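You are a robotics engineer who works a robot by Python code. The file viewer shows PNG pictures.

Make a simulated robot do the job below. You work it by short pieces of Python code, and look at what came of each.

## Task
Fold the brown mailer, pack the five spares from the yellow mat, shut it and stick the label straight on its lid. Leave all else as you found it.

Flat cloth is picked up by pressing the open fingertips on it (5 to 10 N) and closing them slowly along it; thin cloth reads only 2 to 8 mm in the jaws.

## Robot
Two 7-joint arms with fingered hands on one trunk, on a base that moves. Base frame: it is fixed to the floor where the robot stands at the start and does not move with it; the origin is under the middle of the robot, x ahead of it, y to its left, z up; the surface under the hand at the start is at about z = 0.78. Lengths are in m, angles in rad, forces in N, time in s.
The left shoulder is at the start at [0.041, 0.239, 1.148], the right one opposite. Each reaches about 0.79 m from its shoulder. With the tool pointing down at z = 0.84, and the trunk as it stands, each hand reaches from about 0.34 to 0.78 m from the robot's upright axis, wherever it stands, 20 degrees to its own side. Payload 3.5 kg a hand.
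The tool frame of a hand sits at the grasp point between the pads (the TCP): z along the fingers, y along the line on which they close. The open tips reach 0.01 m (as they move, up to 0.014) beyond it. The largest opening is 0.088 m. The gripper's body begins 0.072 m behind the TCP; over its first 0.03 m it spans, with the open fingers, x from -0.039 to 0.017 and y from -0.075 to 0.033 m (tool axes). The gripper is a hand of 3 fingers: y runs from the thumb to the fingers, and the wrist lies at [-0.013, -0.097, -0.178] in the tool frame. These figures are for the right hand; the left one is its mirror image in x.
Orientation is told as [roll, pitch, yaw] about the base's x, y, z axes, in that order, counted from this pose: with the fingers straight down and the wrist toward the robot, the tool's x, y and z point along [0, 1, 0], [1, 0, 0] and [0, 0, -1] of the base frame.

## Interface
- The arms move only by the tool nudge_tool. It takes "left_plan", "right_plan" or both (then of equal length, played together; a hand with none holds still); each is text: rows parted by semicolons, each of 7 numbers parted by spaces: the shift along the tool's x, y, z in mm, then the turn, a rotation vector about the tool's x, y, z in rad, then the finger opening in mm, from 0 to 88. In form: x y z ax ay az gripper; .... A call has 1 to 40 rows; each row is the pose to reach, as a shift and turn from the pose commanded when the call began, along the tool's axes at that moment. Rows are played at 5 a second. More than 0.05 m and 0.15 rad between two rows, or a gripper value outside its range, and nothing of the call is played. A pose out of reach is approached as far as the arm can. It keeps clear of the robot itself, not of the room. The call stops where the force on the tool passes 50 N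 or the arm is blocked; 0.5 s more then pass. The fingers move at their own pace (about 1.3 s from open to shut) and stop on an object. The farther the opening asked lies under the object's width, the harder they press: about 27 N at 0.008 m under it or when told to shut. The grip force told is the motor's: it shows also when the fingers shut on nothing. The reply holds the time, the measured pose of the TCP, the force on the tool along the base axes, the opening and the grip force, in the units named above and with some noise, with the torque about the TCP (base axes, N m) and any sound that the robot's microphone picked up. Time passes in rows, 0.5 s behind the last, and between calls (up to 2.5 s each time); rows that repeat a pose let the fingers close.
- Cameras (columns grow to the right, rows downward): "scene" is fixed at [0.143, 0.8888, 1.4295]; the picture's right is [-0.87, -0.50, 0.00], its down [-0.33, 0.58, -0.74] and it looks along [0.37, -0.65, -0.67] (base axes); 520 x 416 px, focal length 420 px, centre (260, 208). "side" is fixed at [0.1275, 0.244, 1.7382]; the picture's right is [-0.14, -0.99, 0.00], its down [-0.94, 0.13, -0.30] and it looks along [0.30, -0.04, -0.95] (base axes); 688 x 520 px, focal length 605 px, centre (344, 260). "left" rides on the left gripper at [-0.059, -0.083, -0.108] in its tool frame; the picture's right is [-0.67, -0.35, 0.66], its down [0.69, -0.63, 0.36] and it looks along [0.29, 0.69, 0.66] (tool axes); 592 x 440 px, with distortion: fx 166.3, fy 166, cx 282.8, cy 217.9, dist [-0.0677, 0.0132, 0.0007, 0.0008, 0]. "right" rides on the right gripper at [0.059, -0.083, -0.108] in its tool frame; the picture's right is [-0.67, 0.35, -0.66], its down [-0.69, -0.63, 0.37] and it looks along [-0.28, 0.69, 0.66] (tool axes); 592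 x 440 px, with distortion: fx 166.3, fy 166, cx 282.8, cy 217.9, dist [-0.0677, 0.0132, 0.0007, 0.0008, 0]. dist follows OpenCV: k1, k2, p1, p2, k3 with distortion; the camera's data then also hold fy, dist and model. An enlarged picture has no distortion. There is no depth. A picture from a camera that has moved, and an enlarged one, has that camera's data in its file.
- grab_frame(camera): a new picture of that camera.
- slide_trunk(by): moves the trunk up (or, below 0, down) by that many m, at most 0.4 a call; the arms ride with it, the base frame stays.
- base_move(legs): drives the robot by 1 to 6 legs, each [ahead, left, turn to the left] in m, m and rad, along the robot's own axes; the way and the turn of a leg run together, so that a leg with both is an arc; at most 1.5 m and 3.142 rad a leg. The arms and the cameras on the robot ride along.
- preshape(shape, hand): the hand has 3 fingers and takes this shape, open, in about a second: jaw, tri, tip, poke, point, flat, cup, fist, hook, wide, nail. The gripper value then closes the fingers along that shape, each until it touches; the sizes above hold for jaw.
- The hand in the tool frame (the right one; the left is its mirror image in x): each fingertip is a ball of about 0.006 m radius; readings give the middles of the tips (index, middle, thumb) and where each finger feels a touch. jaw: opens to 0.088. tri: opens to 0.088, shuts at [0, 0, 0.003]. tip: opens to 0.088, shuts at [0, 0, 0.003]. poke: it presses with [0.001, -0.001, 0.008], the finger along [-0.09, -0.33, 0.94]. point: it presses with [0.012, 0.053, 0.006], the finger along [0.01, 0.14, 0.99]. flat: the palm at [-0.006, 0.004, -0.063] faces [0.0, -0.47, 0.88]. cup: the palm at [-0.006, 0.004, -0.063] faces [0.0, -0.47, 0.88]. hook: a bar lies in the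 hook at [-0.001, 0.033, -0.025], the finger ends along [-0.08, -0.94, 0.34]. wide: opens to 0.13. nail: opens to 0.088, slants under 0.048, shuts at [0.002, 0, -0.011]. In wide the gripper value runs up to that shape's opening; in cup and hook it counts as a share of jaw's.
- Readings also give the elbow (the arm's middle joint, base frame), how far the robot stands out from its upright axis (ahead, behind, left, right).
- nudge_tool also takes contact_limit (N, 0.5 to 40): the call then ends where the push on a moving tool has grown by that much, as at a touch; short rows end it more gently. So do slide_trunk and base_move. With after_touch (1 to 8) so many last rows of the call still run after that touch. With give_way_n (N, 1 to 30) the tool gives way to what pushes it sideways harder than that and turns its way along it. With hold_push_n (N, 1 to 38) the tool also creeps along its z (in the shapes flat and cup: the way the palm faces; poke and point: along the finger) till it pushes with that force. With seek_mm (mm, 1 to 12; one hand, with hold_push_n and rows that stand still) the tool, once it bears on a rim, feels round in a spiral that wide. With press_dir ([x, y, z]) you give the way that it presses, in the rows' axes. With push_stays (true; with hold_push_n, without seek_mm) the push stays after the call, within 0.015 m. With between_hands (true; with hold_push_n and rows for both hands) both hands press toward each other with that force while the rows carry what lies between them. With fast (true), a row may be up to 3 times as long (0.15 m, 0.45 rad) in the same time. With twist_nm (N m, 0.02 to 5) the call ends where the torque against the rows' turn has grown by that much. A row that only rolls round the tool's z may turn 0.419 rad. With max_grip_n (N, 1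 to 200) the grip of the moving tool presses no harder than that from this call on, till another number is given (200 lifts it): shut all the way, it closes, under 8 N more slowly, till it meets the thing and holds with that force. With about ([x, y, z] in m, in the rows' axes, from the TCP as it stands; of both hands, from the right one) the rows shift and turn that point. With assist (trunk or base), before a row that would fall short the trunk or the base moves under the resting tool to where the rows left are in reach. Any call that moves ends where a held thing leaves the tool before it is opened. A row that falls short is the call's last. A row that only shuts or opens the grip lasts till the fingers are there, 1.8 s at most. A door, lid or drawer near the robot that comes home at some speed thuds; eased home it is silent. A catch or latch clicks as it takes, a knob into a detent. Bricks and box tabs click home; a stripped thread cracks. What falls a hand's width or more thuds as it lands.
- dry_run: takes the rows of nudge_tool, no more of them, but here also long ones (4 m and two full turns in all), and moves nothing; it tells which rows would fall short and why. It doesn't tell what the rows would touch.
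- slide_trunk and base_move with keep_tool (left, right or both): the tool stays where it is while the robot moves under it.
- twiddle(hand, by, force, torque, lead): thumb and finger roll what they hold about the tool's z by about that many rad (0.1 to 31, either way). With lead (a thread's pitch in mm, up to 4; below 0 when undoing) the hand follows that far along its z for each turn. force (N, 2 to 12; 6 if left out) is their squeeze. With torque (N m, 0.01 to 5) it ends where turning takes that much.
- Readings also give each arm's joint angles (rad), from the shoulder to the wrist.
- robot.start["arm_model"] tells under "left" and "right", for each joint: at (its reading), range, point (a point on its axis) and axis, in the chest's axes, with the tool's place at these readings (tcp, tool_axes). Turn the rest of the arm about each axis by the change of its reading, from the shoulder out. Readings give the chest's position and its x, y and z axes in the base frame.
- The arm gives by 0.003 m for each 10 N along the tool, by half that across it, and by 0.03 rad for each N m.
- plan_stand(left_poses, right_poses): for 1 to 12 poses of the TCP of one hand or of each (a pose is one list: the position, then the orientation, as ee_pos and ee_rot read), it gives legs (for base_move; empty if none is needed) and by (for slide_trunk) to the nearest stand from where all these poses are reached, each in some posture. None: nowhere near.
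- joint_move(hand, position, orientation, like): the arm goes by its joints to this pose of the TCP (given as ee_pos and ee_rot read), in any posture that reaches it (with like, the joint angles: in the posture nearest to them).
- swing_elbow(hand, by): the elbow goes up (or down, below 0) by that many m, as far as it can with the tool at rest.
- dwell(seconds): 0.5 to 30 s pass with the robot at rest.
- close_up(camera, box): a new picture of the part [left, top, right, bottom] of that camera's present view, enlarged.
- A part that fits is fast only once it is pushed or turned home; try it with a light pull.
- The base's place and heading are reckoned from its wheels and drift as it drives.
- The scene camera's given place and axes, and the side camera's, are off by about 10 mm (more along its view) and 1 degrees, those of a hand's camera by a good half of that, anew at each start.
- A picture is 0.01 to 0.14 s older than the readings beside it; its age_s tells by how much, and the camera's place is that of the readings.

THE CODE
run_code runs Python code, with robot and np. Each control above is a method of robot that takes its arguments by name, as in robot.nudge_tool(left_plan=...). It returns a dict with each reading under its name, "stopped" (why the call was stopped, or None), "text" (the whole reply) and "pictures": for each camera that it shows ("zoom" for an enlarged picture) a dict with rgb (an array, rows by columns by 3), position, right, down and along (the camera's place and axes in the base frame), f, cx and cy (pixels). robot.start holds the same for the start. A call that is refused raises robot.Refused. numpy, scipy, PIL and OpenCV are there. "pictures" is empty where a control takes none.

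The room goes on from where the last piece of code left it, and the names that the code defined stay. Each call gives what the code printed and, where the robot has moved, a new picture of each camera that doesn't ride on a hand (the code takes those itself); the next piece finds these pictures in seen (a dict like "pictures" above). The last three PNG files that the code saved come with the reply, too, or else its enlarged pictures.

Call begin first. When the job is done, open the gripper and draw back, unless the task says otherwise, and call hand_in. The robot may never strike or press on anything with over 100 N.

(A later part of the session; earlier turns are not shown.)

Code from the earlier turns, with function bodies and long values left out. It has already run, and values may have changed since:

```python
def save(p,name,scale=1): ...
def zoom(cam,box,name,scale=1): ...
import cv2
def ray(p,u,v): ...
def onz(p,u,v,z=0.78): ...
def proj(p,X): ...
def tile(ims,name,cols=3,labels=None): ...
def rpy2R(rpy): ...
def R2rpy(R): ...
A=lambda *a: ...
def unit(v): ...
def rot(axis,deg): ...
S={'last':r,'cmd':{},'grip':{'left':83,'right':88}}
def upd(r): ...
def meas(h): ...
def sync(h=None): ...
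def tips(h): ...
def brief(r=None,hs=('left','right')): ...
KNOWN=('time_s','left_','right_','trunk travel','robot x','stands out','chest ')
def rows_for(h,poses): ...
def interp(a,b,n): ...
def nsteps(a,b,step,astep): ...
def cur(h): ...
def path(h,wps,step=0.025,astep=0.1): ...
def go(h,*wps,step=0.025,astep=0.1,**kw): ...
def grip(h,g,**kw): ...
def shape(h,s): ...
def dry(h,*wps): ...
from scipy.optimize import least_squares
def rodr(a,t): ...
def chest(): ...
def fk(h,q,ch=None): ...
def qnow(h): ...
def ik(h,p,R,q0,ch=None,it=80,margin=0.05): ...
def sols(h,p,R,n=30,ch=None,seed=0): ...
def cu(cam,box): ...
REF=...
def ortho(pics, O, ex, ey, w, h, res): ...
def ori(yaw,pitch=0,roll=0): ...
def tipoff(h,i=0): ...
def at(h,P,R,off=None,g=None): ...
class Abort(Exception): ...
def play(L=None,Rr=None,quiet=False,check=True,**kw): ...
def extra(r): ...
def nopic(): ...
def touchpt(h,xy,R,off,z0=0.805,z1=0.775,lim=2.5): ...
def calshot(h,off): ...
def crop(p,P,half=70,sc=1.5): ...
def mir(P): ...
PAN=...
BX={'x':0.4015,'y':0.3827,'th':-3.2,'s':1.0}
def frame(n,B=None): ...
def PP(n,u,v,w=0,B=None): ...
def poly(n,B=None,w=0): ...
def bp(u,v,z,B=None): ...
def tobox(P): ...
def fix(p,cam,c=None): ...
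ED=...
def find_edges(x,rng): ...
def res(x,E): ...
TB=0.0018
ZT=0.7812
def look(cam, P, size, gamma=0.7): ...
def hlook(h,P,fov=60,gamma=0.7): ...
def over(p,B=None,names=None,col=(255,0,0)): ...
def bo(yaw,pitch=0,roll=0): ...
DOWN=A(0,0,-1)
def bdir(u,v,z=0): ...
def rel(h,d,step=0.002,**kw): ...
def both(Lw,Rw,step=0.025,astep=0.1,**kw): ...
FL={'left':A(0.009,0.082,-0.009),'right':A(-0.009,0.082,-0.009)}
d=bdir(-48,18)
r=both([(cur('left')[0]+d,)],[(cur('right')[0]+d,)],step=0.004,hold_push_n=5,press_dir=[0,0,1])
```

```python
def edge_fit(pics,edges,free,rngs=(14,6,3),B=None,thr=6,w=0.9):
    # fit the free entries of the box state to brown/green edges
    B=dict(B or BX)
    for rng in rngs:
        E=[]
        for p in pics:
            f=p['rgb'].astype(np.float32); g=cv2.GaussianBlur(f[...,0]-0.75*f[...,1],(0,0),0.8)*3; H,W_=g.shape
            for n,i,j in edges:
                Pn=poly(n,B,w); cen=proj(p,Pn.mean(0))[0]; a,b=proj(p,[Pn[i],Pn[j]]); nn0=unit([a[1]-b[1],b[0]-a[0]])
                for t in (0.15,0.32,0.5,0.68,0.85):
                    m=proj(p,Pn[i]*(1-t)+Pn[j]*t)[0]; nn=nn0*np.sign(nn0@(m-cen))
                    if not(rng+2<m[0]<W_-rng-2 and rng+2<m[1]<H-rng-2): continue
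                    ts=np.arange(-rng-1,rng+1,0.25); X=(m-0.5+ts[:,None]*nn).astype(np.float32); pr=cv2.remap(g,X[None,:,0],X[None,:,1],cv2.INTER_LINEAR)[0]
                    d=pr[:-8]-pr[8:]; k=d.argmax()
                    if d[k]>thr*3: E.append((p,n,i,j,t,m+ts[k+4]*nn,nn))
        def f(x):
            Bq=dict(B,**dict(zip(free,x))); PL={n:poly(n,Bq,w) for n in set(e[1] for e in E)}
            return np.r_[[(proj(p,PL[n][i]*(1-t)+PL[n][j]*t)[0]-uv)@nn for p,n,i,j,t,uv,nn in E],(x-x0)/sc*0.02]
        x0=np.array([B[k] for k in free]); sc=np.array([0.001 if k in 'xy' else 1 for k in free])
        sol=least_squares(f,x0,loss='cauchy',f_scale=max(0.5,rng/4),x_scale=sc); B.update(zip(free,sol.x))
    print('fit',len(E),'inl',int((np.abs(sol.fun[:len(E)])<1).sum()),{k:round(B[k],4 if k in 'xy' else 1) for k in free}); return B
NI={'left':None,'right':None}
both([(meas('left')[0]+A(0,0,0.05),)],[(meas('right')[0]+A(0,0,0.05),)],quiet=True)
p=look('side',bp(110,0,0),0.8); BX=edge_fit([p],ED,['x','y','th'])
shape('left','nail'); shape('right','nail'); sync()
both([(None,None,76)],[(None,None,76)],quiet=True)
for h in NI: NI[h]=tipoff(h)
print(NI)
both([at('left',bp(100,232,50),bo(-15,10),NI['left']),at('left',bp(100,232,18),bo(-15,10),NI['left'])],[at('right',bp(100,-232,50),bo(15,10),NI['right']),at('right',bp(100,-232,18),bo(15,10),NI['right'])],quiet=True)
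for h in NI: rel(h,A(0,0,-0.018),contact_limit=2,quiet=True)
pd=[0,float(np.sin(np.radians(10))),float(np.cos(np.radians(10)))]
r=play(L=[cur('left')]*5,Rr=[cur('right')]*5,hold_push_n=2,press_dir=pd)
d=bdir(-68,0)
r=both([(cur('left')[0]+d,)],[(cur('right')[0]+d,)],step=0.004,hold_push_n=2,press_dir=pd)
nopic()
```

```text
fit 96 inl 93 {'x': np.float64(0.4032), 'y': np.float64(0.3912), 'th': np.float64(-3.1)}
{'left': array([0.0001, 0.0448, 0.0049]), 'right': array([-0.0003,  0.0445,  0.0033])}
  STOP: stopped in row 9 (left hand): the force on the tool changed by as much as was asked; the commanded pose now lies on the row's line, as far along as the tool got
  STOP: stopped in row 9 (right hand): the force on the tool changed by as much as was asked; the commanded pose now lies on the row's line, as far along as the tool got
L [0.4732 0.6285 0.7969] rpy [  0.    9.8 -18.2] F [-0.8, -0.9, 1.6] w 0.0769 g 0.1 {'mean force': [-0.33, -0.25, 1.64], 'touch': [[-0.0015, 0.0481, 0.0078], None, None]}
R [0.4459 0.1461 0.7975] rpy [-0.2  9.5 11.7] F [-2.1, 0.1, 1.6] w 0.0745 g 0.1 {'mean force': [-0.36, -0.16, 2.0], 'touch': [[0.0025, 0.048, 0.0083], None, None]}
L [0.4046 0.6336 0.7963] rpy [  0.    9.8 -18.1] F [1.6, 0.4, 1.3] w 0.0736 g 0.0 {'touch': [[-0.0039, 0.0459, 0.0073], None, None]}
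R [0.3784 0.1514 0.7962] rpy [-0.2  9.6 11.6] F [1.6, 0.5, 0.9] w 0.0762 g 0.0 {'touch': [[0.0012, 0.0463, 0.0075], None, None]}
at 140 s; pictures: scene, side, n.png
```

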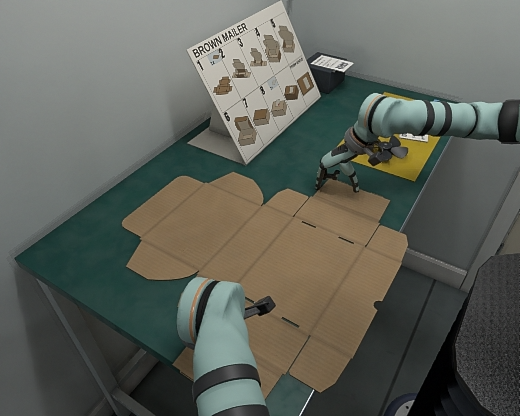

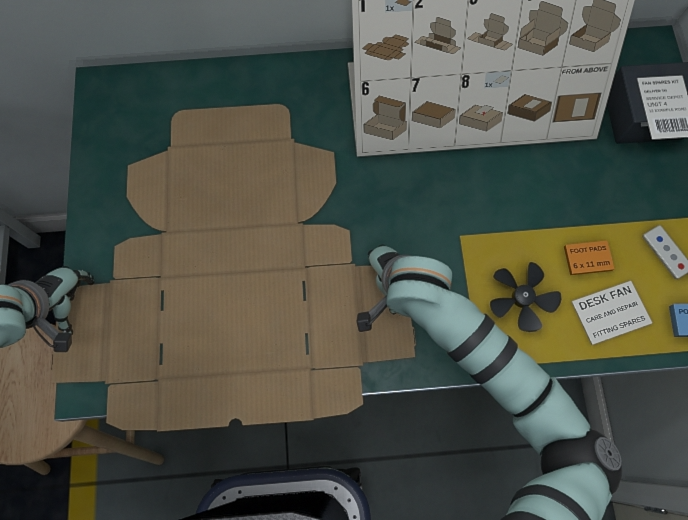

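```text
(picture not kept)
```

```python
_extra=extra
def extra(r):
    ls=[l for l in r['text'].split('\n') if l.strip() and not l.startswith(KNOWN) and 'joints allow' not in l and not l.startswith('stopped in')]
    if ls: print('  >>',' | '.join(ls))
import builtins
def _p(*a,**k):
    builtins.print(*[ (x.replace('; the commanded pose now lies on the row\'s line, as far along as the tool got','').replace('the force on the tool changed by as much as was asked','touch') if isinstance(x,str) else ({kk:(float(vv) if isinstance(vv,np.floating) else vv) for kk,vv in x.items()} if isinstance(x,dict) else x)) for x in a],**k)
print=_p
both([(meas('left')[0]+A(0.01,0,0.06),)],[(meas('right')[0]+A(0.01,0,0.06),)],quiet=True)
BX['x']-=0.049; BX['y']+=0.003
p=look('side',bp(110,0,0),0.8); BX=edge_fit([p],ED,['x','y','th'])
shape('left','jaw'); sync('left')
def hold(h,u,v,yaw,pitch=0,F=10,via=True):
    R=bo(yaw,pitch)
    go(h,*([(bp(u,v,70),R)] if via else []),(bp(u,v,20),R),quiet=True)
    rel(h,A(0,0,-0.022),contact_limit=3,quiet=True)
    return play(**{'L' if h=='left' else 'Rr':[cur(h)]*6},hold_push_n=F,push_stays=True,press_dir=[float(t) for t in R.T@DOWN])
hold('left',15,45,-82)
grip('right',60,quiet=True); TH=A(0,-0.037,-0.0045); print(tipoff('right',2))
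def foldpts(n,u,v,angs,gap=0,B=None): return [PP(n,u,v,-(6.9+gap),dict(B or BX,**{n:a})) for a in angs]
for yaw in (30,45,55):
    R=bo(yaw,-40); P0=foldpts('F',-152,-45,[0],6)[0]
    dry('right',at('right',P0+bdir(-40,0,80),R,TH),at('right',P0+bdir(-40,0,0),R,TH),*[at('right',P,R,TH) for P in foldpts('F',-150,-45,range(0,130,20))])
nopic()
```

```text
fit 112 inl 109 {'x': 0.3493, 'y': 0.3944, 'th': -3.3}
  STOP: stopped in row 7 (left hand): touch
L [0.3671 0.4372 0.7918] rpy [  0.2  -1.  -85.3] F [-0.2, 2.4, 10.6] w 0.0851 g 0.0 {'mean force': [0.17, 1.79, 8.46], 'touch': [None, [0.0079, 0.0532, 0.009], [-0.0002, -0.0493, 0.007]]}
[ 0.0011 -0.0239 -0.005 ]
right hand would fall short: row 2 (row 2: the arm would meet the robot's body; short by 0.101 m and 0.297 rad; another posture of the arm reaches the last pose; with assist the robot looks for a place from which the rows are in reach)
right fingertips at the last pose, as now bent (base frame): [[0.337, 0.374, 0.885], [0.298, 0.346, 0.891], [0.296, 0.354, 0.847]]
right hand would fall short: row 2 (row 2: the arm would meet the robot's body; short by 0.077 m and 0.244 rad; another posture of the arm reaches the last pose; with assist the robot looks for a place from which the rows are in reach)
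right fingertips at the last pose, as now bent (base frame): [[0.329, 0.385, 0.885], [0.3, 0.348, 0.891], [0.296, 0.355, 0.847]]
every row is in reach
right fingertips at the last pose, as now bent (base frame): [[0.323, 0.391, 0.885], [0.3, 0.349, 0.891], [0.295, 0.356, 0.847]]
at 151 s; pictures: scene, side, n.png
```

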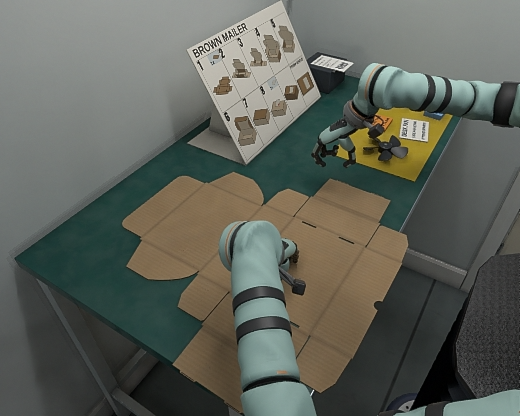

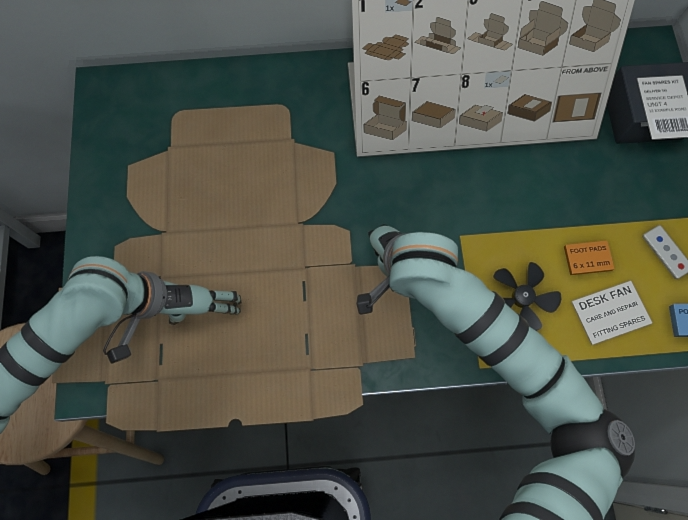

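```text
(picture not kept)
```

```python
print(S['last']['right_fingertips'],S['last']['right_gripper_width'])
shape('right','nail'); sync('right'); grip('right',60,quiet=True); print(S['last']['right_fingertips'])
TH=tipoff('right',2)
R=bo(55,-40); P0=foldpts('F',-152,-45,[0],5)[0]
go('right',at('right',P0+bdir(-30,-20,120),R,TH),at('right',P0+bdir(-25,-20,0),R,TH),quiet=True)
r=go('right',at('right',P0,R,TH),step=0.003,contact_limit=3)
print(tobox(tips('right')))
tile([look('side',tips('right')[2],0.2)['im'],hlook('right',tips('right')[2],70)['im']],'a.png',2)
```

```text
[[0.0008, 0.0241, -0.0036], [-0.0077, -0.0027, -0.0433], [0.0011, -0.0239, -0.005]] 0.0389
[[0.0003, 0.0346, -0.0036], [-0.0079, -0.003, -0.0397], [-0.0007, -0.0343, -0.0042]]
Traceback (most recent call last):
  File "code25", line 6, in <module>
    go('right',at('right',P0+bdir(-30,-20,120),R,TH),at('right',P0+bdir(-25,-20,0),R,TH),quiet=True)
    ~~^^^^^^^^^^^^^^^^^^^^^^^^^^^^^^^^^^^^^^^^^^^^^^^^^^^^^^^^^^^^^^^^^^^^^^^^^^^^^^^^^^^^^^^^^^^^^^
  File "code6", line 65, in go
    return play(**{'L' if h=='left' else 'Rr':P},**kw)
  File "code15", line 10, in play
    if 'short' in t: raise Abort(str(len(idx))+' rows; '+' | '.join(l for l in t.split('\n') if 'fingertips' not in l))
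                     ^^^^^^^^^^^^^^^^^^^^^^^^^^^^^^^^^^^^^^^^^^^^^^^^^^^^^^^^^^^^^^^^^^^^^^^^^^^^^^^^^^^^^^^^^^^^^^^^^^
Abort: 18 rows; right hand would fall short: row 9, 10, 11, 12, 13, 14, 15 (row 9: joint 4 at its end (1 is at the shoulder); short by 0.007 m and 0.035 rad; another posture of the arm reaches the last pose; with assist the robot looks for a place from which the rows are in reach)
at 153 s; pictures: scene, side
```

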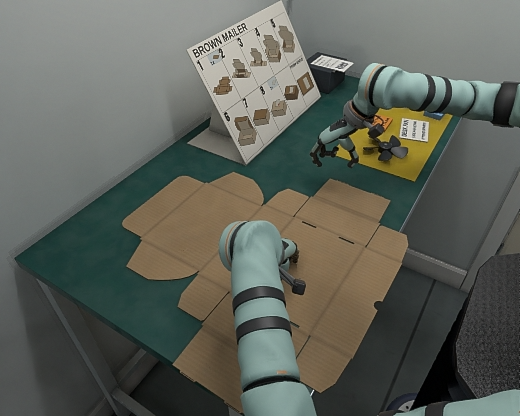

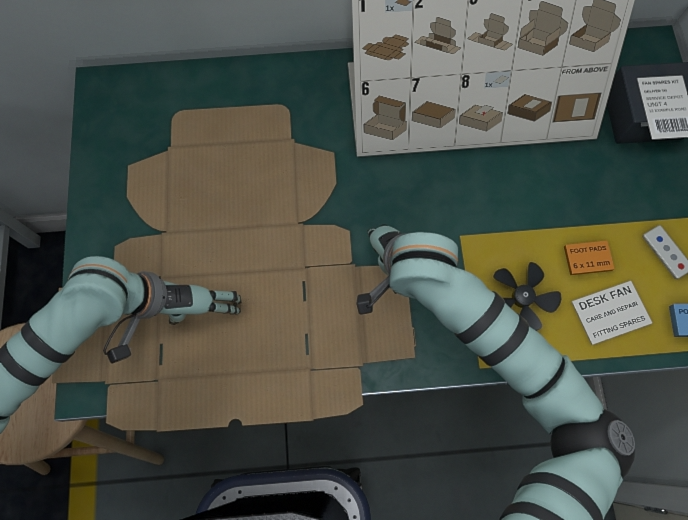

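```python
R=bo(58,-38)
go('right',at('right',P0+bdir(20,-60,70),bo(58,-20),TH),at('right',P0+bdir(-22,-22,40),R,TH),at('right',P0+bdir(-22,-22,0),R,TH),quiet=True)
r=go('right',at('right',P0,R,TH),step=0.003,contact_limit=3)
print(tobox(tips('right')))
tile([look('side',tips('right')[2],0.2)['im'],hlook('right',tips('right')[2],70)['im']],'a.png',2)
```

```text
STOP: stopped in row 11 (right hand): touch
R [0.2092 0.381  0.7882] rpy [ -0.1 -37.8  54.6] F [-2.8, 0.2, 0.2] w 0.0601 g 0.0 {'touch': [None, None, [-0.0073, -0.0423, -0.0244]]}
[[-125.2572    0.8341   31.4772]
 [-146.5995  -48.3819   36.5358]
 [-156.2671  -48.3178  -12.8679]]
at 159 s; pictures: scene, side, a.png
```

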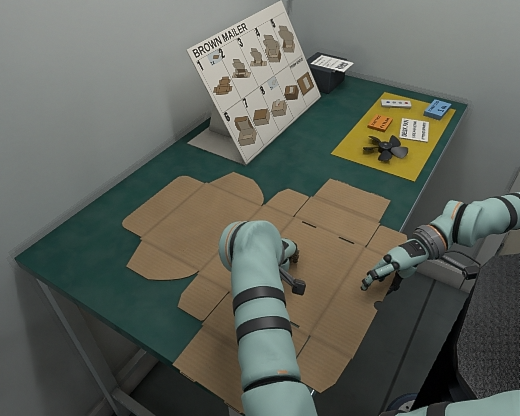

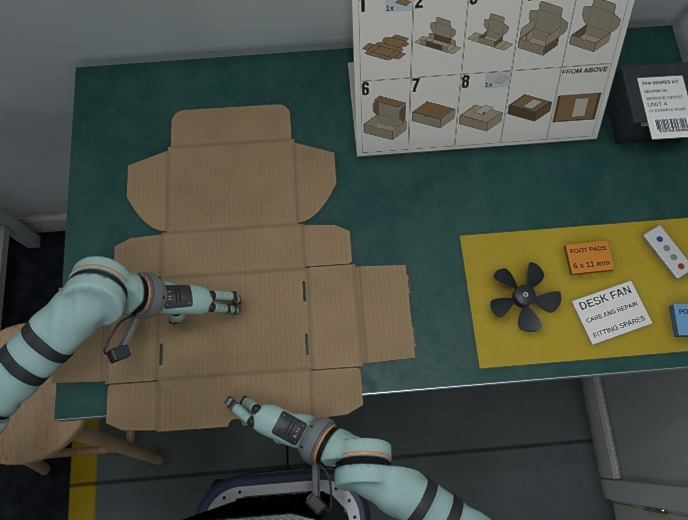

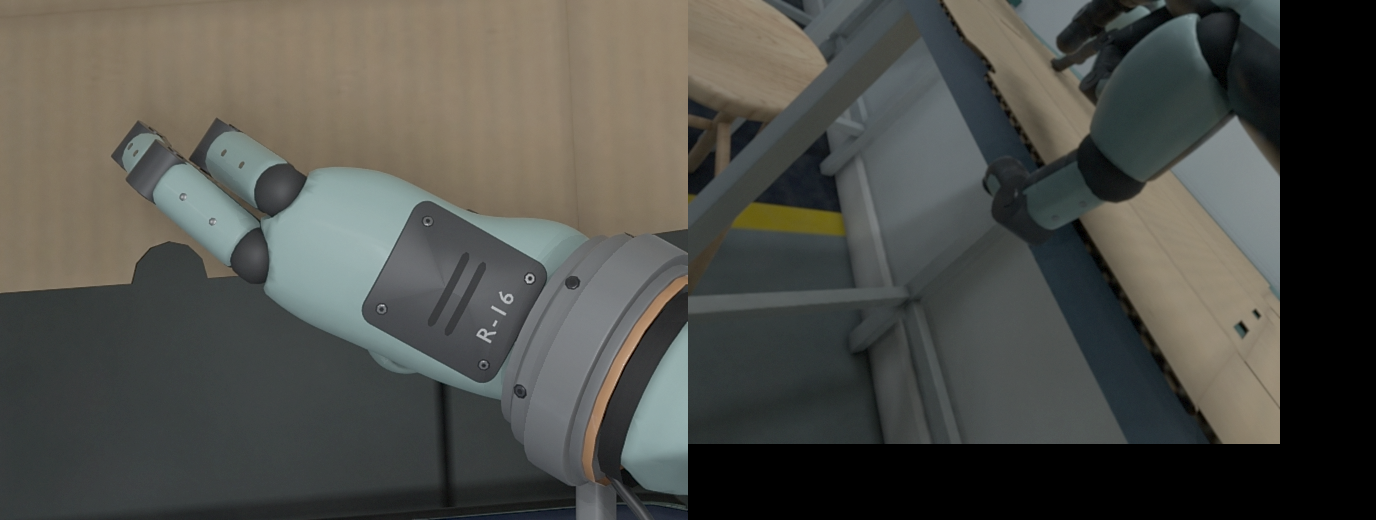

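```python
TH=tipoff('right',2)
def arc(h,n,uvs,angs,R,off,gap=0,B=None):
    k=len(angs); uv=np.linspace(uvs[0],uvs[-1],k); Rs=R if isinstance(R,list) else [R]*k
    return [at(h,PP(n,u,v,-(6.9+gap),dict(B or BX,**{n:a})),Rk,off) for (u,v),a,Rk in zip(uv,angs,Rs)]
def mf(h):
    r=upd(robot.dwell(seconds=0.8)); return np.array(r[h+'_mean force'])
for a0,a1,u0,u1 in ((0,15,-158,-157),(15,30,-157,-154),(30,60,-154,-150)):
    r=go('right',*arc('right','F',[(u0,-49),(u1,-49)],np.linspace(a0,a1,7),R,TH),contact_limit=8)
    print(a1,mf('right'),mf('left'))
    if r['stopped']: break
BX['F']=60
tile([over(look('side',bp(-100,0,30),0.5)),over(look('scene',bp(-100,0,30),0.45))],'a.png',2)
```

```text
R [0.2106 0.3802 0.813 ] rpy [  0.3 -38.   54.5] F [-3.9, 0.5, -2.1] w 0.0601 g 0.0 {'touch': [None, None, [-0.0066, -0.045, -0.0192]]}
15 [-3.4   0.4  -2.35] [1.68 0.6  9.95]
R [0.218  0.3789 0.8325] rpy [  0.3 -37.9  54.5] F [-6.5, -1.3, -2.6] w 0.0598 g 0.1 {'touch': [None, None, [-0.006, -0.044, -0.0209]]}
30 [-6.71 -1.38 -1.73] [2.71 0.23 9.2 ]
R [0.2428 0.3791 0.8563] rpy [  0.2 -37.9  54.7] F [-4.5, 0.1, -1.5] w 0.0598 g 0.0 {'touch': [None, None, [-0.0032, -0.0334, -0.0043]]}
60 [-3.18  0.03 -1.31] [ 1.41  0.66 11.  ]
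at 175 s; pictures: scene, side, a.png
```

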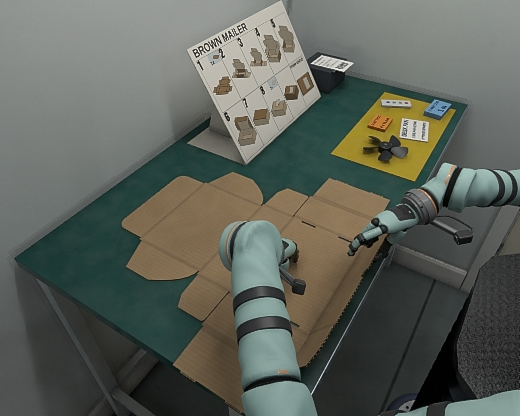

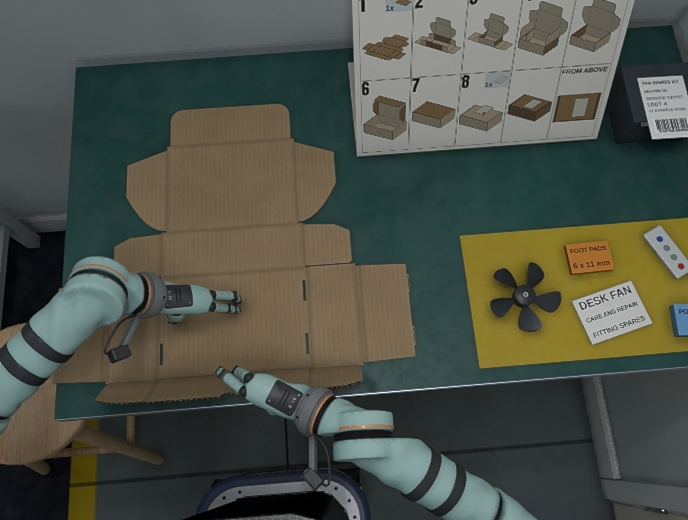

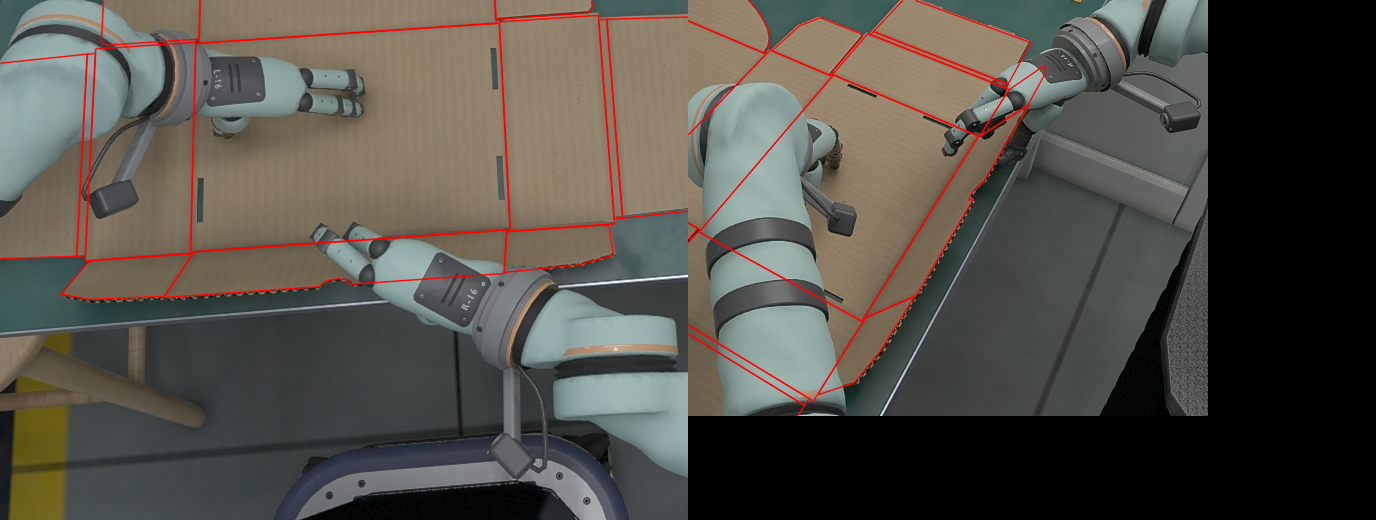

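```python
def scan(n,pics,edges,lo,hi,B=None,w=0,step=0.5):
    # angle of panel n by the strength of the picture's edges along its outline
    B=dict(B or BX); G=[]
    for p in pics:
        f=cv2.GaussianBlur(p['rgb'].astype(np.float32),(0,0),1.0); G.append(f)
    angs=np.arange(lo,hi+1e-6,step); sc=[]
    for a in angs:
        B[n]=a; s=0
        for p,f in zip(pics,G):
            for m,i,j in edges:
                Pn=poly(m,B,w); t=np.linspace(0.08,0.92,25)[:,None]; uv=proj(p,Pn[i]*(1-t)+Pn[j]*t)-0.5; d=uv[-1]-uv[0]; nn=unit([-d[1],d[0]])
                a_=(uv+2*nn).astype(np.float32); b_=(uv-2*nn).astype(np.float32)
                df=cv2.remap(f,a_[None,:,0],a_[None,:,1],1,borderMode=cv2.BORDER_REPLICATE)[0]-cv2.remap(f,b_[None,:,0],b_[None,:,1],1,borderMode=cv2.BORDER_REPLICATE)[0]
                s+=np.median(np.abs(df).sum(1))*np.linalg.norm(d)/100
        sc.append(s)
    sc=np.array(sc); pk=[i for i in range(1,len(sc)-1) if sc[i]>=sc[i-1] and sc[i]>=sc[i+1]]; pk=sorted(pk,key=lambda i:-sc[i])[:3]
    print('scan',n,[(float(angs[i]),int(sc[i])) for i in pk]); return float(angs[pk[0]])
EF=[('F',2,3),('F',7,8),('eFL',2,3),('eFL',3,4),('eFL',4,5),('eFR',2,3),('eFR',4,5)]
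r=go('right',*arc('right','F',[(-150,-49),(-149,-49)],np.linspace(60,100,11),R,TH),contact_limit=8); print(mf('right'))
for a in (95,90,80,70,60,45):
    go('right',*arc('right','F',[(-149,-49)],[a],R,TH),step=0.004,quiet=True); print(a,mf('right'),S['last'].get('right_touch'))
p1,p2=look('side',bp(-100,0,30),0.5),look('scene',bp(-100,0,30),0.45)
BX['F']=scan('F',[p1,p2],EF,45,100)
tile([over(p1),over(p2)],'a.png',2)
```

```text
R [0.2878 0.3764 0.8673] rpy [  0.3 -37.9  54.7] F [-4.0, -0.4, -1.2] w 0.0603 g 0.2 {'touch': [None, None, [-0.0031, -0.0366, 0.0034]]}
[-3.71  0.34 -0.73]
95 [-1.85 -0.44  0.82] [None, None, [-0.0036, -0.0351, 0.0036]]
90 [-1.54 -0.14  0.18] [None, None, [-0.004, -0.035, -0.0013]]
80 [-1.35 -0.08  0.15] [None, None, [-0.0039, -0.0342, -0.0027]]
70 [-0.14  0.32 -0.38] None
60 [ 0.31 -0.47 -0.36] None
45 [-0.05 -0.01 -0.05] None
scan F [(46.0, 563), (70.5, 540), (49.0, 444)]
at 200 s; pictures: scene, side, a.png
```

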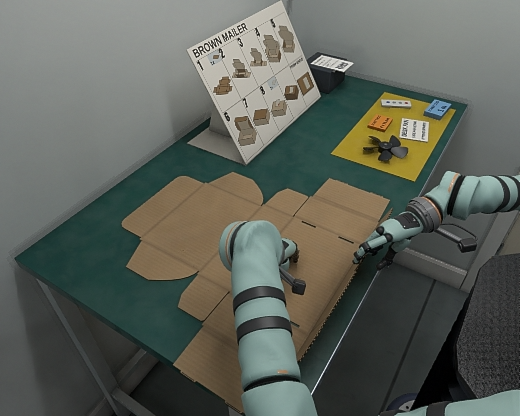

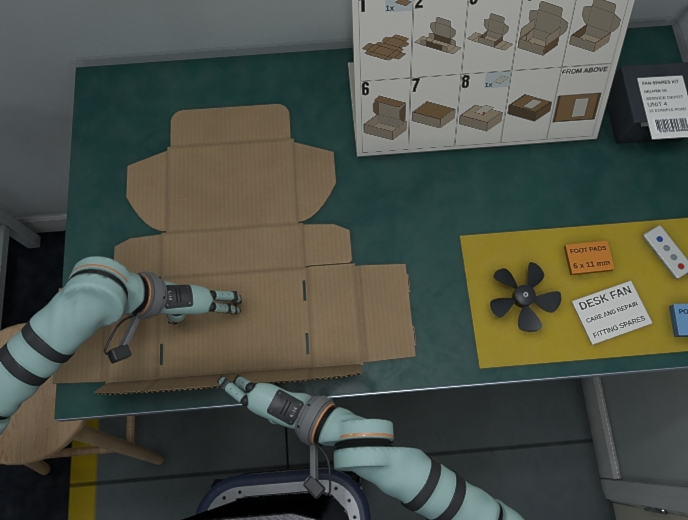

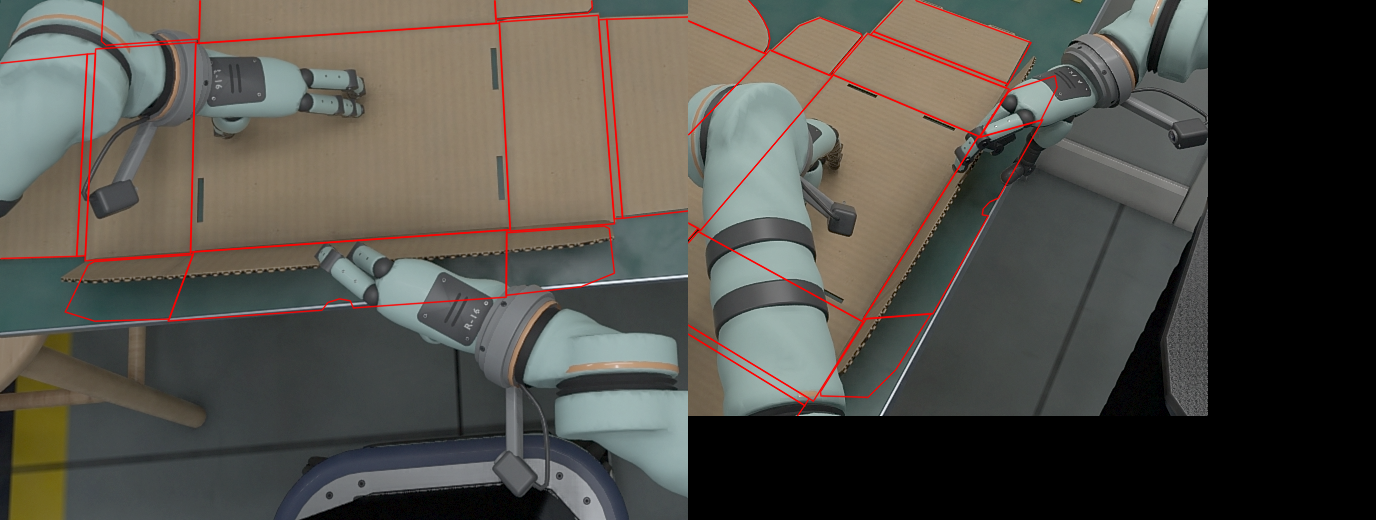

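```python
print(scan('F',[p1,p2],EF,60,100))
p1,p2=look('side',bp(-100,0,30),0.5),look('scene',bp(-100,0,30),0.45); BX['F']=scan('F',[p1,p2],EF,60,100)
go('right',*arc('right','F',[(-149,-75)],[62],R,TH),step=0.006,quiet=True)
r=go('right',*arc('right','F',[(-149,-75)],np.linspace(66,121,14),R,TH),contact_limit=8); print(mf('right'))
p1,p2=look('side',bp(-100,0,30),0.5),look('scene',bp(-100,0,30),0.45); scan('F',[p1,p2],EF,100,135)
go('right',*arc('right','F',[(-149,-75)],np.linspace(116,66,11),R,TH),quiet=True)
for t in (0.5,10,20):
    upd(robot.dwell(seconds=t))
    p1,p2=look('side',bp(-100,0,30),0.5),look('scene',bp(-100,0,30),0.45); BX['F']=scan('F',[p1,p2],EF,75,110)
tile([over(p1),over(p2)],'a.png',2)
```

```text
scan F [(70.5, 540), (84.0, 244), (81.0, 193)]
70.5
scan F [(70.5, 543), (84.0, 246), (81.0, 198)]
R [0.3103 0.3495 0.8623] rpy [  0.2 -37.8  54.8] F [-3.8, -0.1, -0.7] w 0.0597 g 0.1 {'touch': [None, None, [-0.0037, -0.0356, 0.0025]]}
[-3.89  0.83  0.85]
scan F [(124.0, 349), (121.0, 199), (118.5, 108)]
scan F [(91.5, 520), (85.5, 170), (84.5, 164)]
scan F [(91.0, 516), (85.5, 172), (84.5, 161)]
scan F [(91.5, 509), (85.5, 169), (84.5, 165)]
at 251 s; pictures: scene, side, a.png
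```

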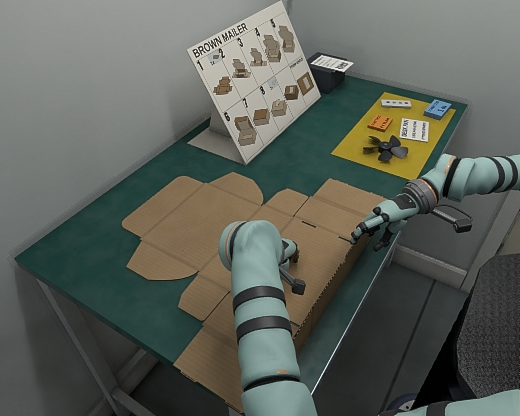

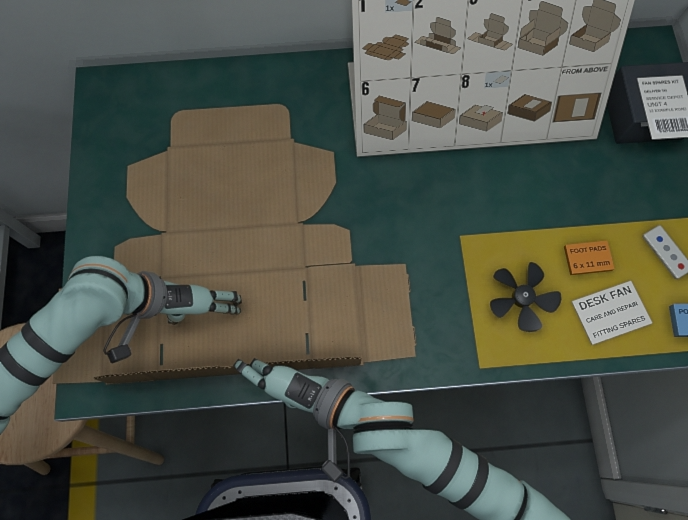

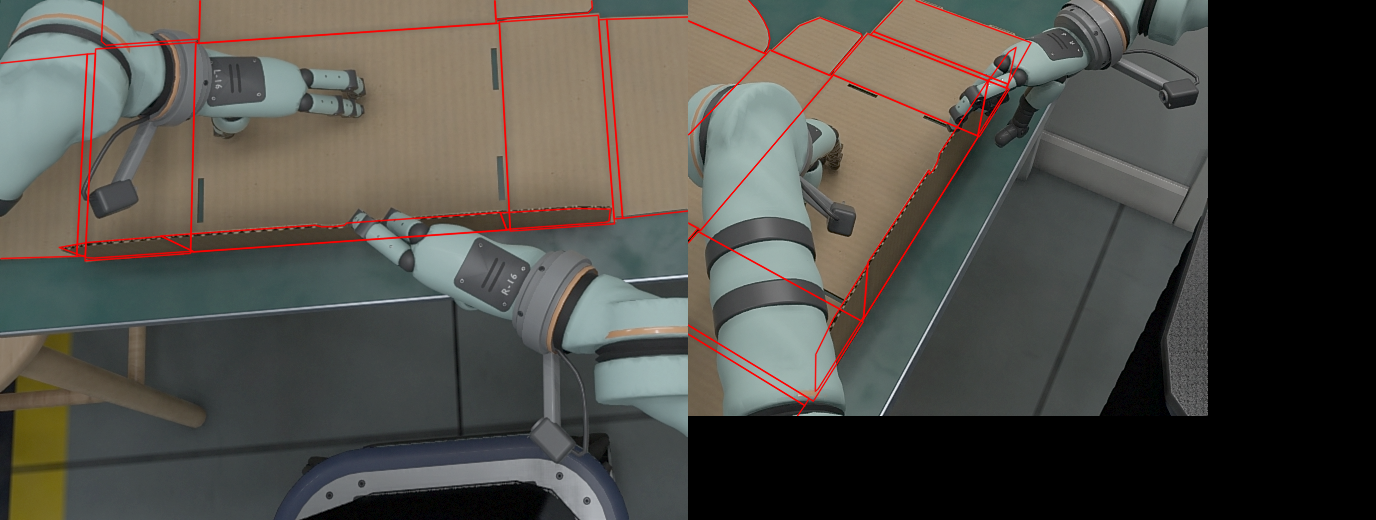

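```python
go('right',(cur('right')[0]+bdir(-10,-30,60),bo(58,-25)),(A(0.36,0.2,0.95),ori(25,0,0)),quiet=True)
cp=fix(REF['scene'],'scene')['position']; P=A(0.40,0.22,0.95); xx=unit(cp-(P+A(-0.03,0,0.05))); yy=unit(np.cross(xx,A(0,0,1))); zz=np.cross(xx,yy)
Rv=np.array([xx,yy,zz]).T; go('right',(P,Rv),quiet=True)
def handview(h,cam,ax):
    p,R=meas(h); pic=look(cam,p+R@A(0,-0.03,-0.08),0.36)
    pic['rgb']=pic['im']
    im=ortho([pic],p+R@A(0,-0.16,-0.24),R[:,1],R[:,2],520,520,0.0005).copy()
    for k in range(0,521,40):
        for j in range(0,521,40): cv2.circle(im,(k,j),1,(255,255,0),-1)
        cv2.putText(im,str(-160+k//2),(k-12,10),0,0.33,(255,255,0)); cv2.putText(im,str(-240+k//2),(0,k+4),0,0.33,(255,255,0))
    return im
ims=[];lab=[]
for s,g in (('nail',60),('point',None),('flat',None),('jaw',88),('jaw',8),('jaw',40)):
    shape('right',s); sync('right')
    if g is not None: grip('right',g,quiet=True)
    ims.append(handview('right','scene',0)); lab.append('      \n\n\n     %s %s'%(s,g)); print(s,g,S['last']['right_fingertips'])
tile(ims,'a.png',3,lab)
```

```text
nail 60 [[-0.0006, 0.0347, -0.0026], [-0.0079, -0.003, -0.0397], [-0.0005, -0.0361, -0.0021]]
point None [[0.0118, 0.054, -0.0007], [-0.0091, -0.0065, -0.0451], [0.0156, 0.0279, -0.023]]
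flat None [[0.0102, 0.0776, -0.0168], [-0.0092, 0.0831, -0.0107], [0.0354, 0.047, -0.0403]]
jaw 88 [[0.0046, 0.0492, 0.0014], [-0.0083, 0.0504, 0.0035], [-0.0005, -0.05, 0.0009]]
jaw 8 [[0.0044, 0.0095, 0.0037], [-0.0083, 0.0103, 0.0031], [-0.0001, -0.0098, 0.0018]]
jaw 40 [[0.0042, 0.0255, 0.0035], [-0.0105, 0.0258, 0.0031], [-0.0003, -0.0261, 0.0019]]
at 279 s; pictures: scene, side, a.png
```

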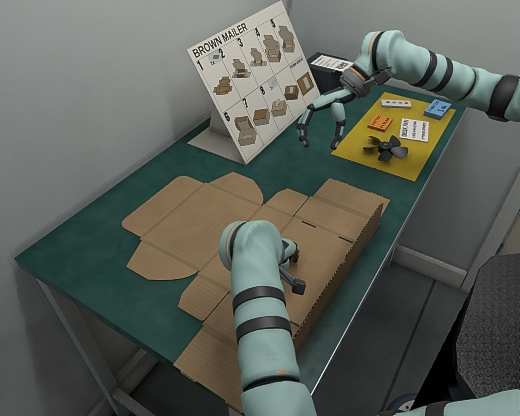

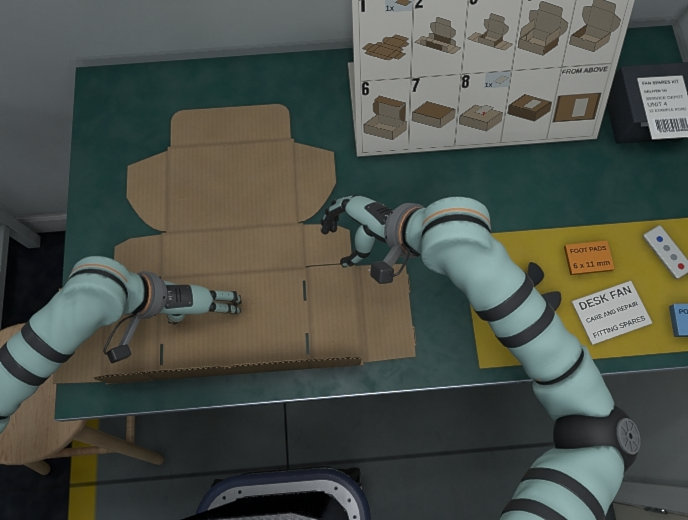

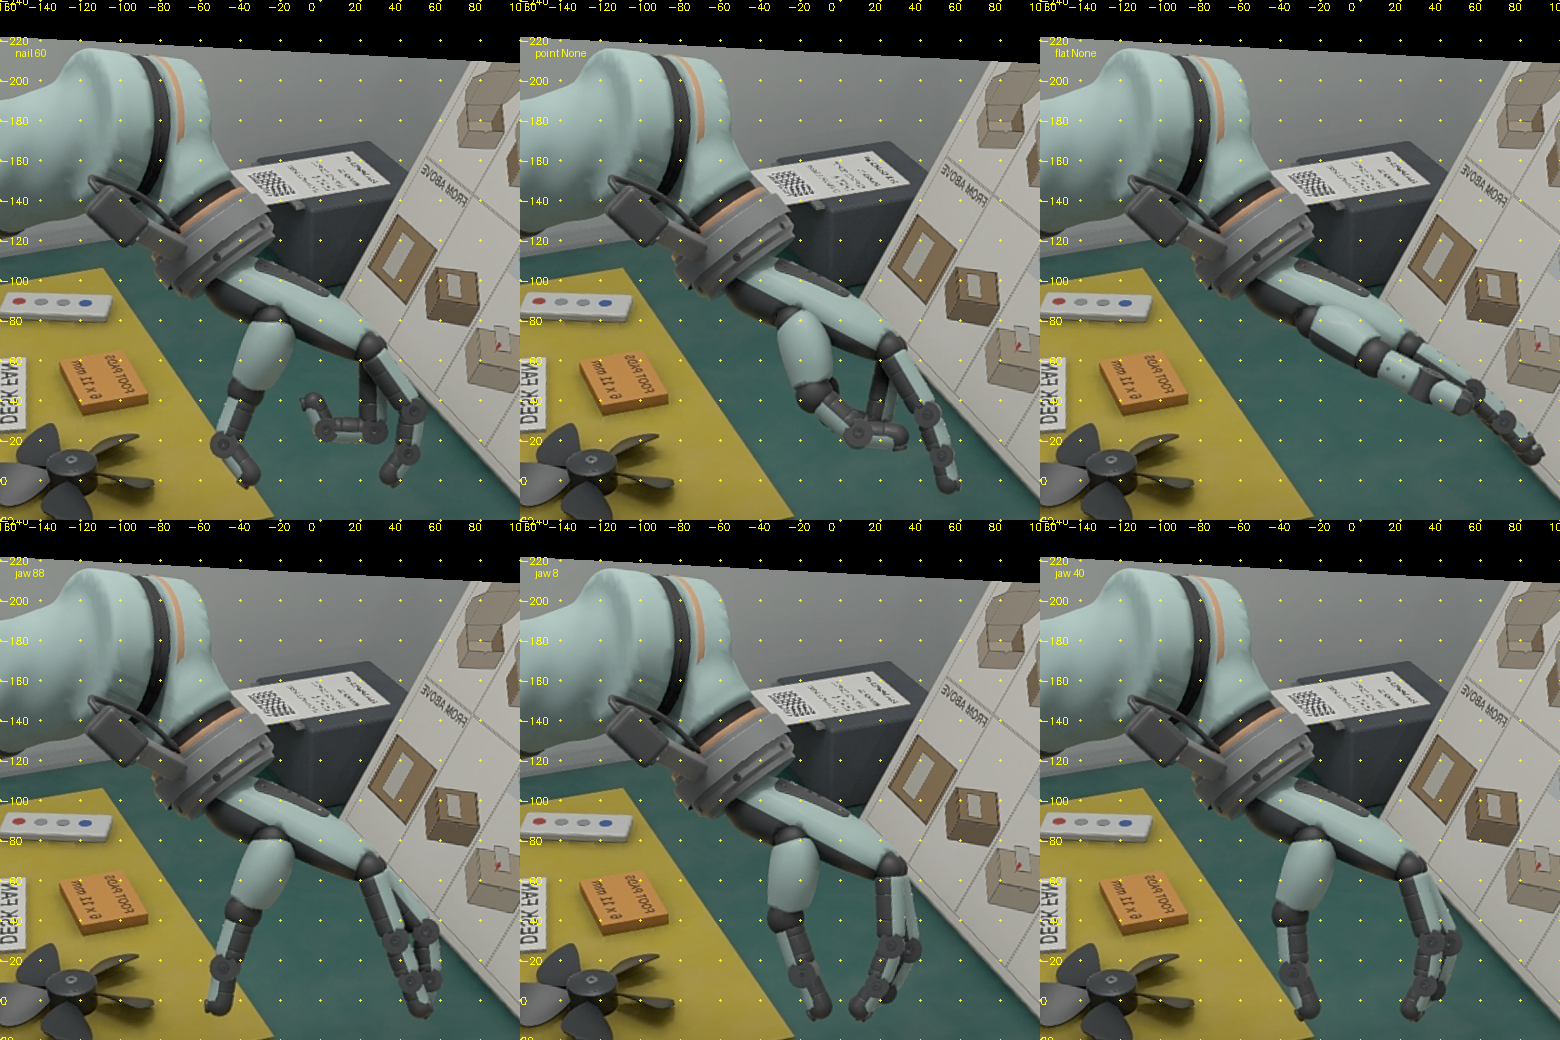

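```python
def chain(pts,r0,r1,step=7):
    pts=np.array(pts,float); out=[]; L=np.r_[0,np.cumsum(np.linalg.norm(np.diff(pts,axis=0),axis=1))]
    for s in np.linspace(0,L[-1],int(L[-1]/step)+2): out.append([np.interp(s,L,pts[:,k]) for k in range(3)]+[r0+(r1-r0)*s/L[-1]])
    return out
IM,MMc,TC=(5,26,-67),(-14,25,-70),(6,-24,-78)
CURL=[MMc,(-11,27,-25),(-9,3,-25),(-8,-3,-40)]
FING={('nail',60):([IM,(2,47,-35),(1,44,-13),(0,35,-3)],CURL,[TC,(2,-37,-46),(0,-49,-18),(0,-36,-3.5)]),
('nail',40):([IM,(2,47,-36),(1,42,-14),(0,26,-11)],CURL,[TC,(2,-35,-44),(0,-43,-15),(0,-26,-11)]),
('point',0):([IM,(9,43,-34),(11,50,-13),(12,53.5,0)],CURL,[TC,(15,-13,-43),(16,8,-23),(15.6,28,-23)]),
('flat',0):([IM,(8,52,-44),(9.5,68,-29),(10,78,-17)],[MMc,(-11,57,-47),(-10,73,-29),(-9,85,-13)],[TC,(26,7,-63),(33,31,-48),(37,46,-40)]),
('jaw',88):([IM,(5,38,-30),(5,44,-9),(4.7,49,1.5)],[MMc,(-11,54,-35),(-10,55,-11),(-8.7,50,3)],[TC,(2,-38,-45),(0,-48,-16),(0,-50,1)]),
('jaw',40):([IM,(5,35,-29),(5,32,-7),(4.5,25.5,3)],[MMc,(-11,45,-29),(-10,37,-6),(-9.5,26,3)],[TC,(2,-35,-43),(0,-33,-14),(0,-26,2)]),
('jaw',8):([IM,(5,25,-28),(5,18,-7),(4.5,10,3)],[MMc,(-11,34,-25),(-10,22,-5),(-9,10,3)],[TC,(2,-28,-43),(0,-20,-14),(0,-10,2)]),
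('jaw',0):([IM,(5,23,-28),(5,15,-7),(5,6,3)],[MMc,(-11,31,-25),(-10,19,-5),(-9,6,3)],[TC,(2,-26,-43),(0,-17,-14),(0,-6.5,3)])}
FING[('tip',88)]=(FING[('jaw',88)][0],CURL,FING[('jaw',88)][2]); FING[('tip',0)]=(FING[('jaw',0)][0],CURL,FING[('jaw',0)][2])
BODY=[]
for x_ in (-20,-8,3): BODY+=[('palm',s) for s in chain([(x_-2,-45,-102),(x_,18,-74)],13,11,10)]
e1,e2,e3=A(1,0,0),A(0,0.8,-0.6),A(0,0.6,0.8)
for t in np.arange(0,360,30): BODY.append(('ring',list(A(-13,-53,-117)+21*(np.cos(np.radians(t))*e1+np.sin(np.radians(t))*e2))+[15]))
BODY+=[('wrist',[-13,-97,-178,47]),('wrist',[-13,-72,-145,30]),('cam',[70,-98,-128,20]),('cam',[42,-78,-120,11]),('cam',[56,-86,-122,11])]
_HS={}
def handsph(h,sh,g=0):
    key=(h,sh,round(g))
    if key not in _HS:
        gs=sorted(k[1] for k in FING if k[0]==sh); g=np.clip(g,gs[0],gs[-1]); lo=max(a for a in gs if a<=g); hi=min(a for a in gs if a>=g); t=0 if hi==lo else (g-lo)/(hi-lo)
        F=np.array(FING[(sh,lo)],float)*(1-t)+np.array(FING[(sh,hi)],float)*t; L=list(BODY)
        for nm,f in zip('imt',F):
            if nm=='t': L+=[('t-base',s) for s in chain(f[:2],12,10)]+[('t',s) for s in chain(f[1:],7.5,6)[:-2]]
            else: L+=[(nm,s) for s in chain(f,8,6)[:-2]]
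            L.append((nm+'-tip',list(f[-1])+[6]))
        X=np.array([s for _,s in L])*0.001
        if h=='left': X[:,0]*=-1
        _HS[key]=([n for n,_ in L],X)
    return _HS[key]
def spheres(h,pose,sh):
    nm,X=handsph(h,sh,pose[2] if pose[2] is not None else S['grip'][h]); return nm,np.c_[pose[0]+X[:,:3]@pose[1].T,X[:,3]]
def polydist(Q,P2):
    a=P2; b=np.roll(P2,-1,0); d=b-a; q=Q[:,None,:2]-a[None]; t=np.clip((q*d).sum(2)/(d*d).sum(1),0,1); e=np.linalg.norm(q-t[...,None]*d,axis=2).min(1)
    c=((a[None,:,1]>Q[:,None,1])!=(b[None,:,1]>Q[:,None,1]))&(Q[:,None,0]<d[None,:,0]*(Q[:,None,1]-a[None,:,1])/np.where(d[:,1]==0,1e-12,d[:,1])[None]+a[None,:,0])
    e[c.sum(1)%2==1]=0; return np.hypot(e,Q[:,2])
qs=fix(REF['side'],'side'); qc=fix(REF['scene'],'scene')
def tri(*obs):
    M=np.zeros((3,3)); b=np.zeros(3)
    for p,u,v in obs:
        o,d=ray(p,u,v); N=np.eye(3)-np.outer(d,d); M+=N; b+=N@o
    return np.linalg.solve(M,b)
TAB=np.array([onz(qs,55,418,ZT),onz(qs,76,67,ZT),onz(qc,468,104,ZT)]); print('table FL,BL,FR',TAB)
TABP=np.array([TAB[0],TAB[1],TAB[1]+TAB[2]-TAB[0],TAB[2]])[:,:2]
cBL=onz(qs,357,156,ZT+0.002); cBR=onz(qs,598,138,ZT+0.002); ex=unit(cBR-cBL); o,d=ray(qc,186,49); cTL=o+d*((cBL-o)@ex)/(d@ex); print('card',cBL,cBR,cTL)
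ey=unit(cTL-cBL); CARD=(np.array([ex,ey,np.cross(ex,ey)]).T,cBL,np.array([(0,0),(np.linalg.norm(cBR-cBL),0),(np.linalg.norm(cBR-cBL),np.linalg.norm(cTL-cBL)),(0,np.linalg.norm(cTL-cBL))]))
def dists(X,B):
    D={}
    for n in PAN:
        R,t=frame(n,B); D[n]=polydist((X[:,:3]-t)@R,np.array(PAN[n][3])*B['s']*0.001)-X[:,3]-TB/2
    Q=X[:,:3]-A(0,0,ZT); Q[:,2]=np.where(Q[:,2]>0,Q[:,2],np.minimum(0,Q[:,2]+0.03)); D['table']=polydist(Q,TABP)-X[:,3]
    D['card']=polydist((X[:,:3]-CARD[1])@CARD[0],CARD[2])-X[:,3]-0.003
    return D
def armsph(h,pose,q):
    P=fk(h,q)[2]*1000; return np.array(chain([P[5],P[3]],38,46,30))*0.001
def clear(h,poses,sh,Bs=None,other=None,lim=8,arm=True,ch=None,show=True):
    # smallest gaps (mm) along a list of poses
    out={}; q=qnow(h); Bs=Bs or BX; Bs=Bs if isinstance(Bs,list) else [Bs]*len(poses); bad=[]
    for k,(pose,B) in enumerate(zip(poses,Bs)):
        nm,X=spheres(h,pose,sh)
        if arm:
            q,e=ik(h,pose[0],pose[1],q,ch,margin=0.02)
            if e>0.002: bad.append((k,round(e*1000)))
        D=dists(X,B)
        if other is not None:
            o=other[k] if isinstance(other,list) else other; Y=spheres(*o)[1]; D['other']=(np.linalg.norm(X[:,None,:3]-Y[None,:,:3],axis=2)-X[:,None,3]-Y[None,:,3]).min(1)
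        for n,d in D.items():
            for i in np.where(d<lim/1000)[0]:
                key=nm[i]+'/'+n
                if key not in out or d[i]*1000<out[key][0]: out[key]=(round(float(d[i]*1000),1),k)
    if show: print(h,'gaps',' '.join('%s:%.0f@%d'%(k,*v) for k,v in sorted(out.items(),key=lambda t:t[1][0])),'| unreach',bad)
    return out,bad
B1=dict(BX,x=BX['x']-0.085,y=BX['y']+0.005)
print('table edge in box frame now',tobox(TAB[0]),tobox(TAB[2]))
for pit in (0,15):
    clear('left',[(bp(-81,0,z,B1),bo(0,pit),8) for z in (55,80,105)],'jaw',B1,lim=0)
for yaw in (55,65,75,90):
    clear('right',[at('right',PP('wR',235,-150,6,B1),bo(yaw,-52),A(-9,85,-13)*.001,0)],'flat',dict(B1,B=9),lim=15)
```

```text
table FL,BL,FR [[ 0.2368  0.6751  0.7812]
 [ 0.8617  0.6474  0.7812]
 [ 0.1854 -0.4351  0.7812]]
card [0.6149 0.161  0.7832] [ 0.5952 -0.2617  0.7832] [0.7645 0.154  1.0468]
table edge in box frame now [-128.6255  273.6006   -0.    ] [-115.1845 -837.7274   -0.    ]
left gaps  | unreach []
left gaps  | unreach []
right gaps wrist/table:-42@0 ring/table:-15@0 palm/table:-12@0 t-base/table:-11@0 i/table:-8@0 m/table:-8@0 t/table:-8@0 t-tip/table:-6@0 i-tip/table:-2@0 m-tip/table:1@0 m/wR:8@0 i/wR:10@0 i-tip/wR:11@0 m-tip/wR:11@0 cam/table:15@0 | unreach []
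right gaps wrist/table:-42@0 ring/table:-15@0 palm/table:-12@0 t-base/table:-11@0 i/table:-8@0 m/table:-8@0 t/table:-8@0 t-tip/table:-6@0 i-tip/table:-2@0 m-tip/table:1@0 m/wR:9@0 i/wR:10@0 i-tip/wR:11@0 m-tip/wR:11@0 cam/table:15@0 | unreach [(0, 7)]
right gaps wrist/table:-42@0 ring/table:-15@0 palm/table:-12@0 t-base/table:-11@0 i/table:-8@0 m/table:-8@0 t/table:-8@0 t-tip/table:-6@0 i-tip/table:-2@0 m-tip/table:1@0 m/wR:9@0 i/wR:10@0 i-tip/wR:11@0 m-tip/wR:11@0 cam/table:15@0 | unreach [(0, 41)]
right gaps wrist/table:-42@0 ring/table:-15@0 palm/table:-12@0 t-base/table:-11@0 i/table:-8@0 m/table:-8@0 t/table:-8@0 t-tip/table:-6@0 i-tip/table:-2@0 m-tip/table:1@0 m/wR:10@0 i-tip/wR:11@0 m-tip/wR:11@0 i/wR:11@0 cam/table:15@0 | unreach [(0, 85)]
at 279 s; pictures: none, as the robot has not moved
```

```python
def up(h,dz=0.06,**kw): sync(h); return go(h,(cur(h)[0]+A(0,0,dz),),quiet=True,**kw)
shape('right','flat'); sync('right'); go('right',(A(0.36,0.06,0.92),bo(50,-10)),quiet=True)
up('left',0.11)
Rl=bo(0,8)
go('left',(bp(-81,0,125),Rl,36),quiet=True)
go('left',(bp(-81,0,56),Rl,36),step=0.01,contact_limit=3,quiet=True)
r=grip('left',0,max_grip_n=10)
print(tobox(tips('left')))
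dry('left',(cur('left')[0]+bdir(-80,0,3),),(cur('left')[0]+bdir(-76,0,60),bo(0,15)))
nopic()
```

```text
!! left off by [-0.0002 -0.0008 -0.0048]
  !! left off by [ 0.002  -0.0015 -0.0056]
  !! left off by [ 0.0011 -0.     -0.006 ]
  !! left off by [ 0.0011 -0.     -0.0059]
L [0.2703 0.3991 0.8313] rpy [ 1.1  8.1 -3.3] F [-0.3, 0.6, -0.2] w 0.0 g 10.2 {'mean force': [-0.04, 0.12, 0.18], 'touch': [[-0.0051, 0.0005, 0.0041], [0.0087, 0.0006, 0.0029], [0.0, -0.0037, 0.0018]]}
[[-76.6988  -4.4646  45.7244]
 [-74.8274   8.7974  47.6418]
 [-87.6946   0.0928  48.7013]]
every row is in reach
left fingertips at the last pose, as now bent (base frame): [[0.196, 0.398, 0.887], [0.198, 0.412, 0.888], [0.186, 0.404, 0.892]]
at 297 s; pictures: scene, side, n.png
```

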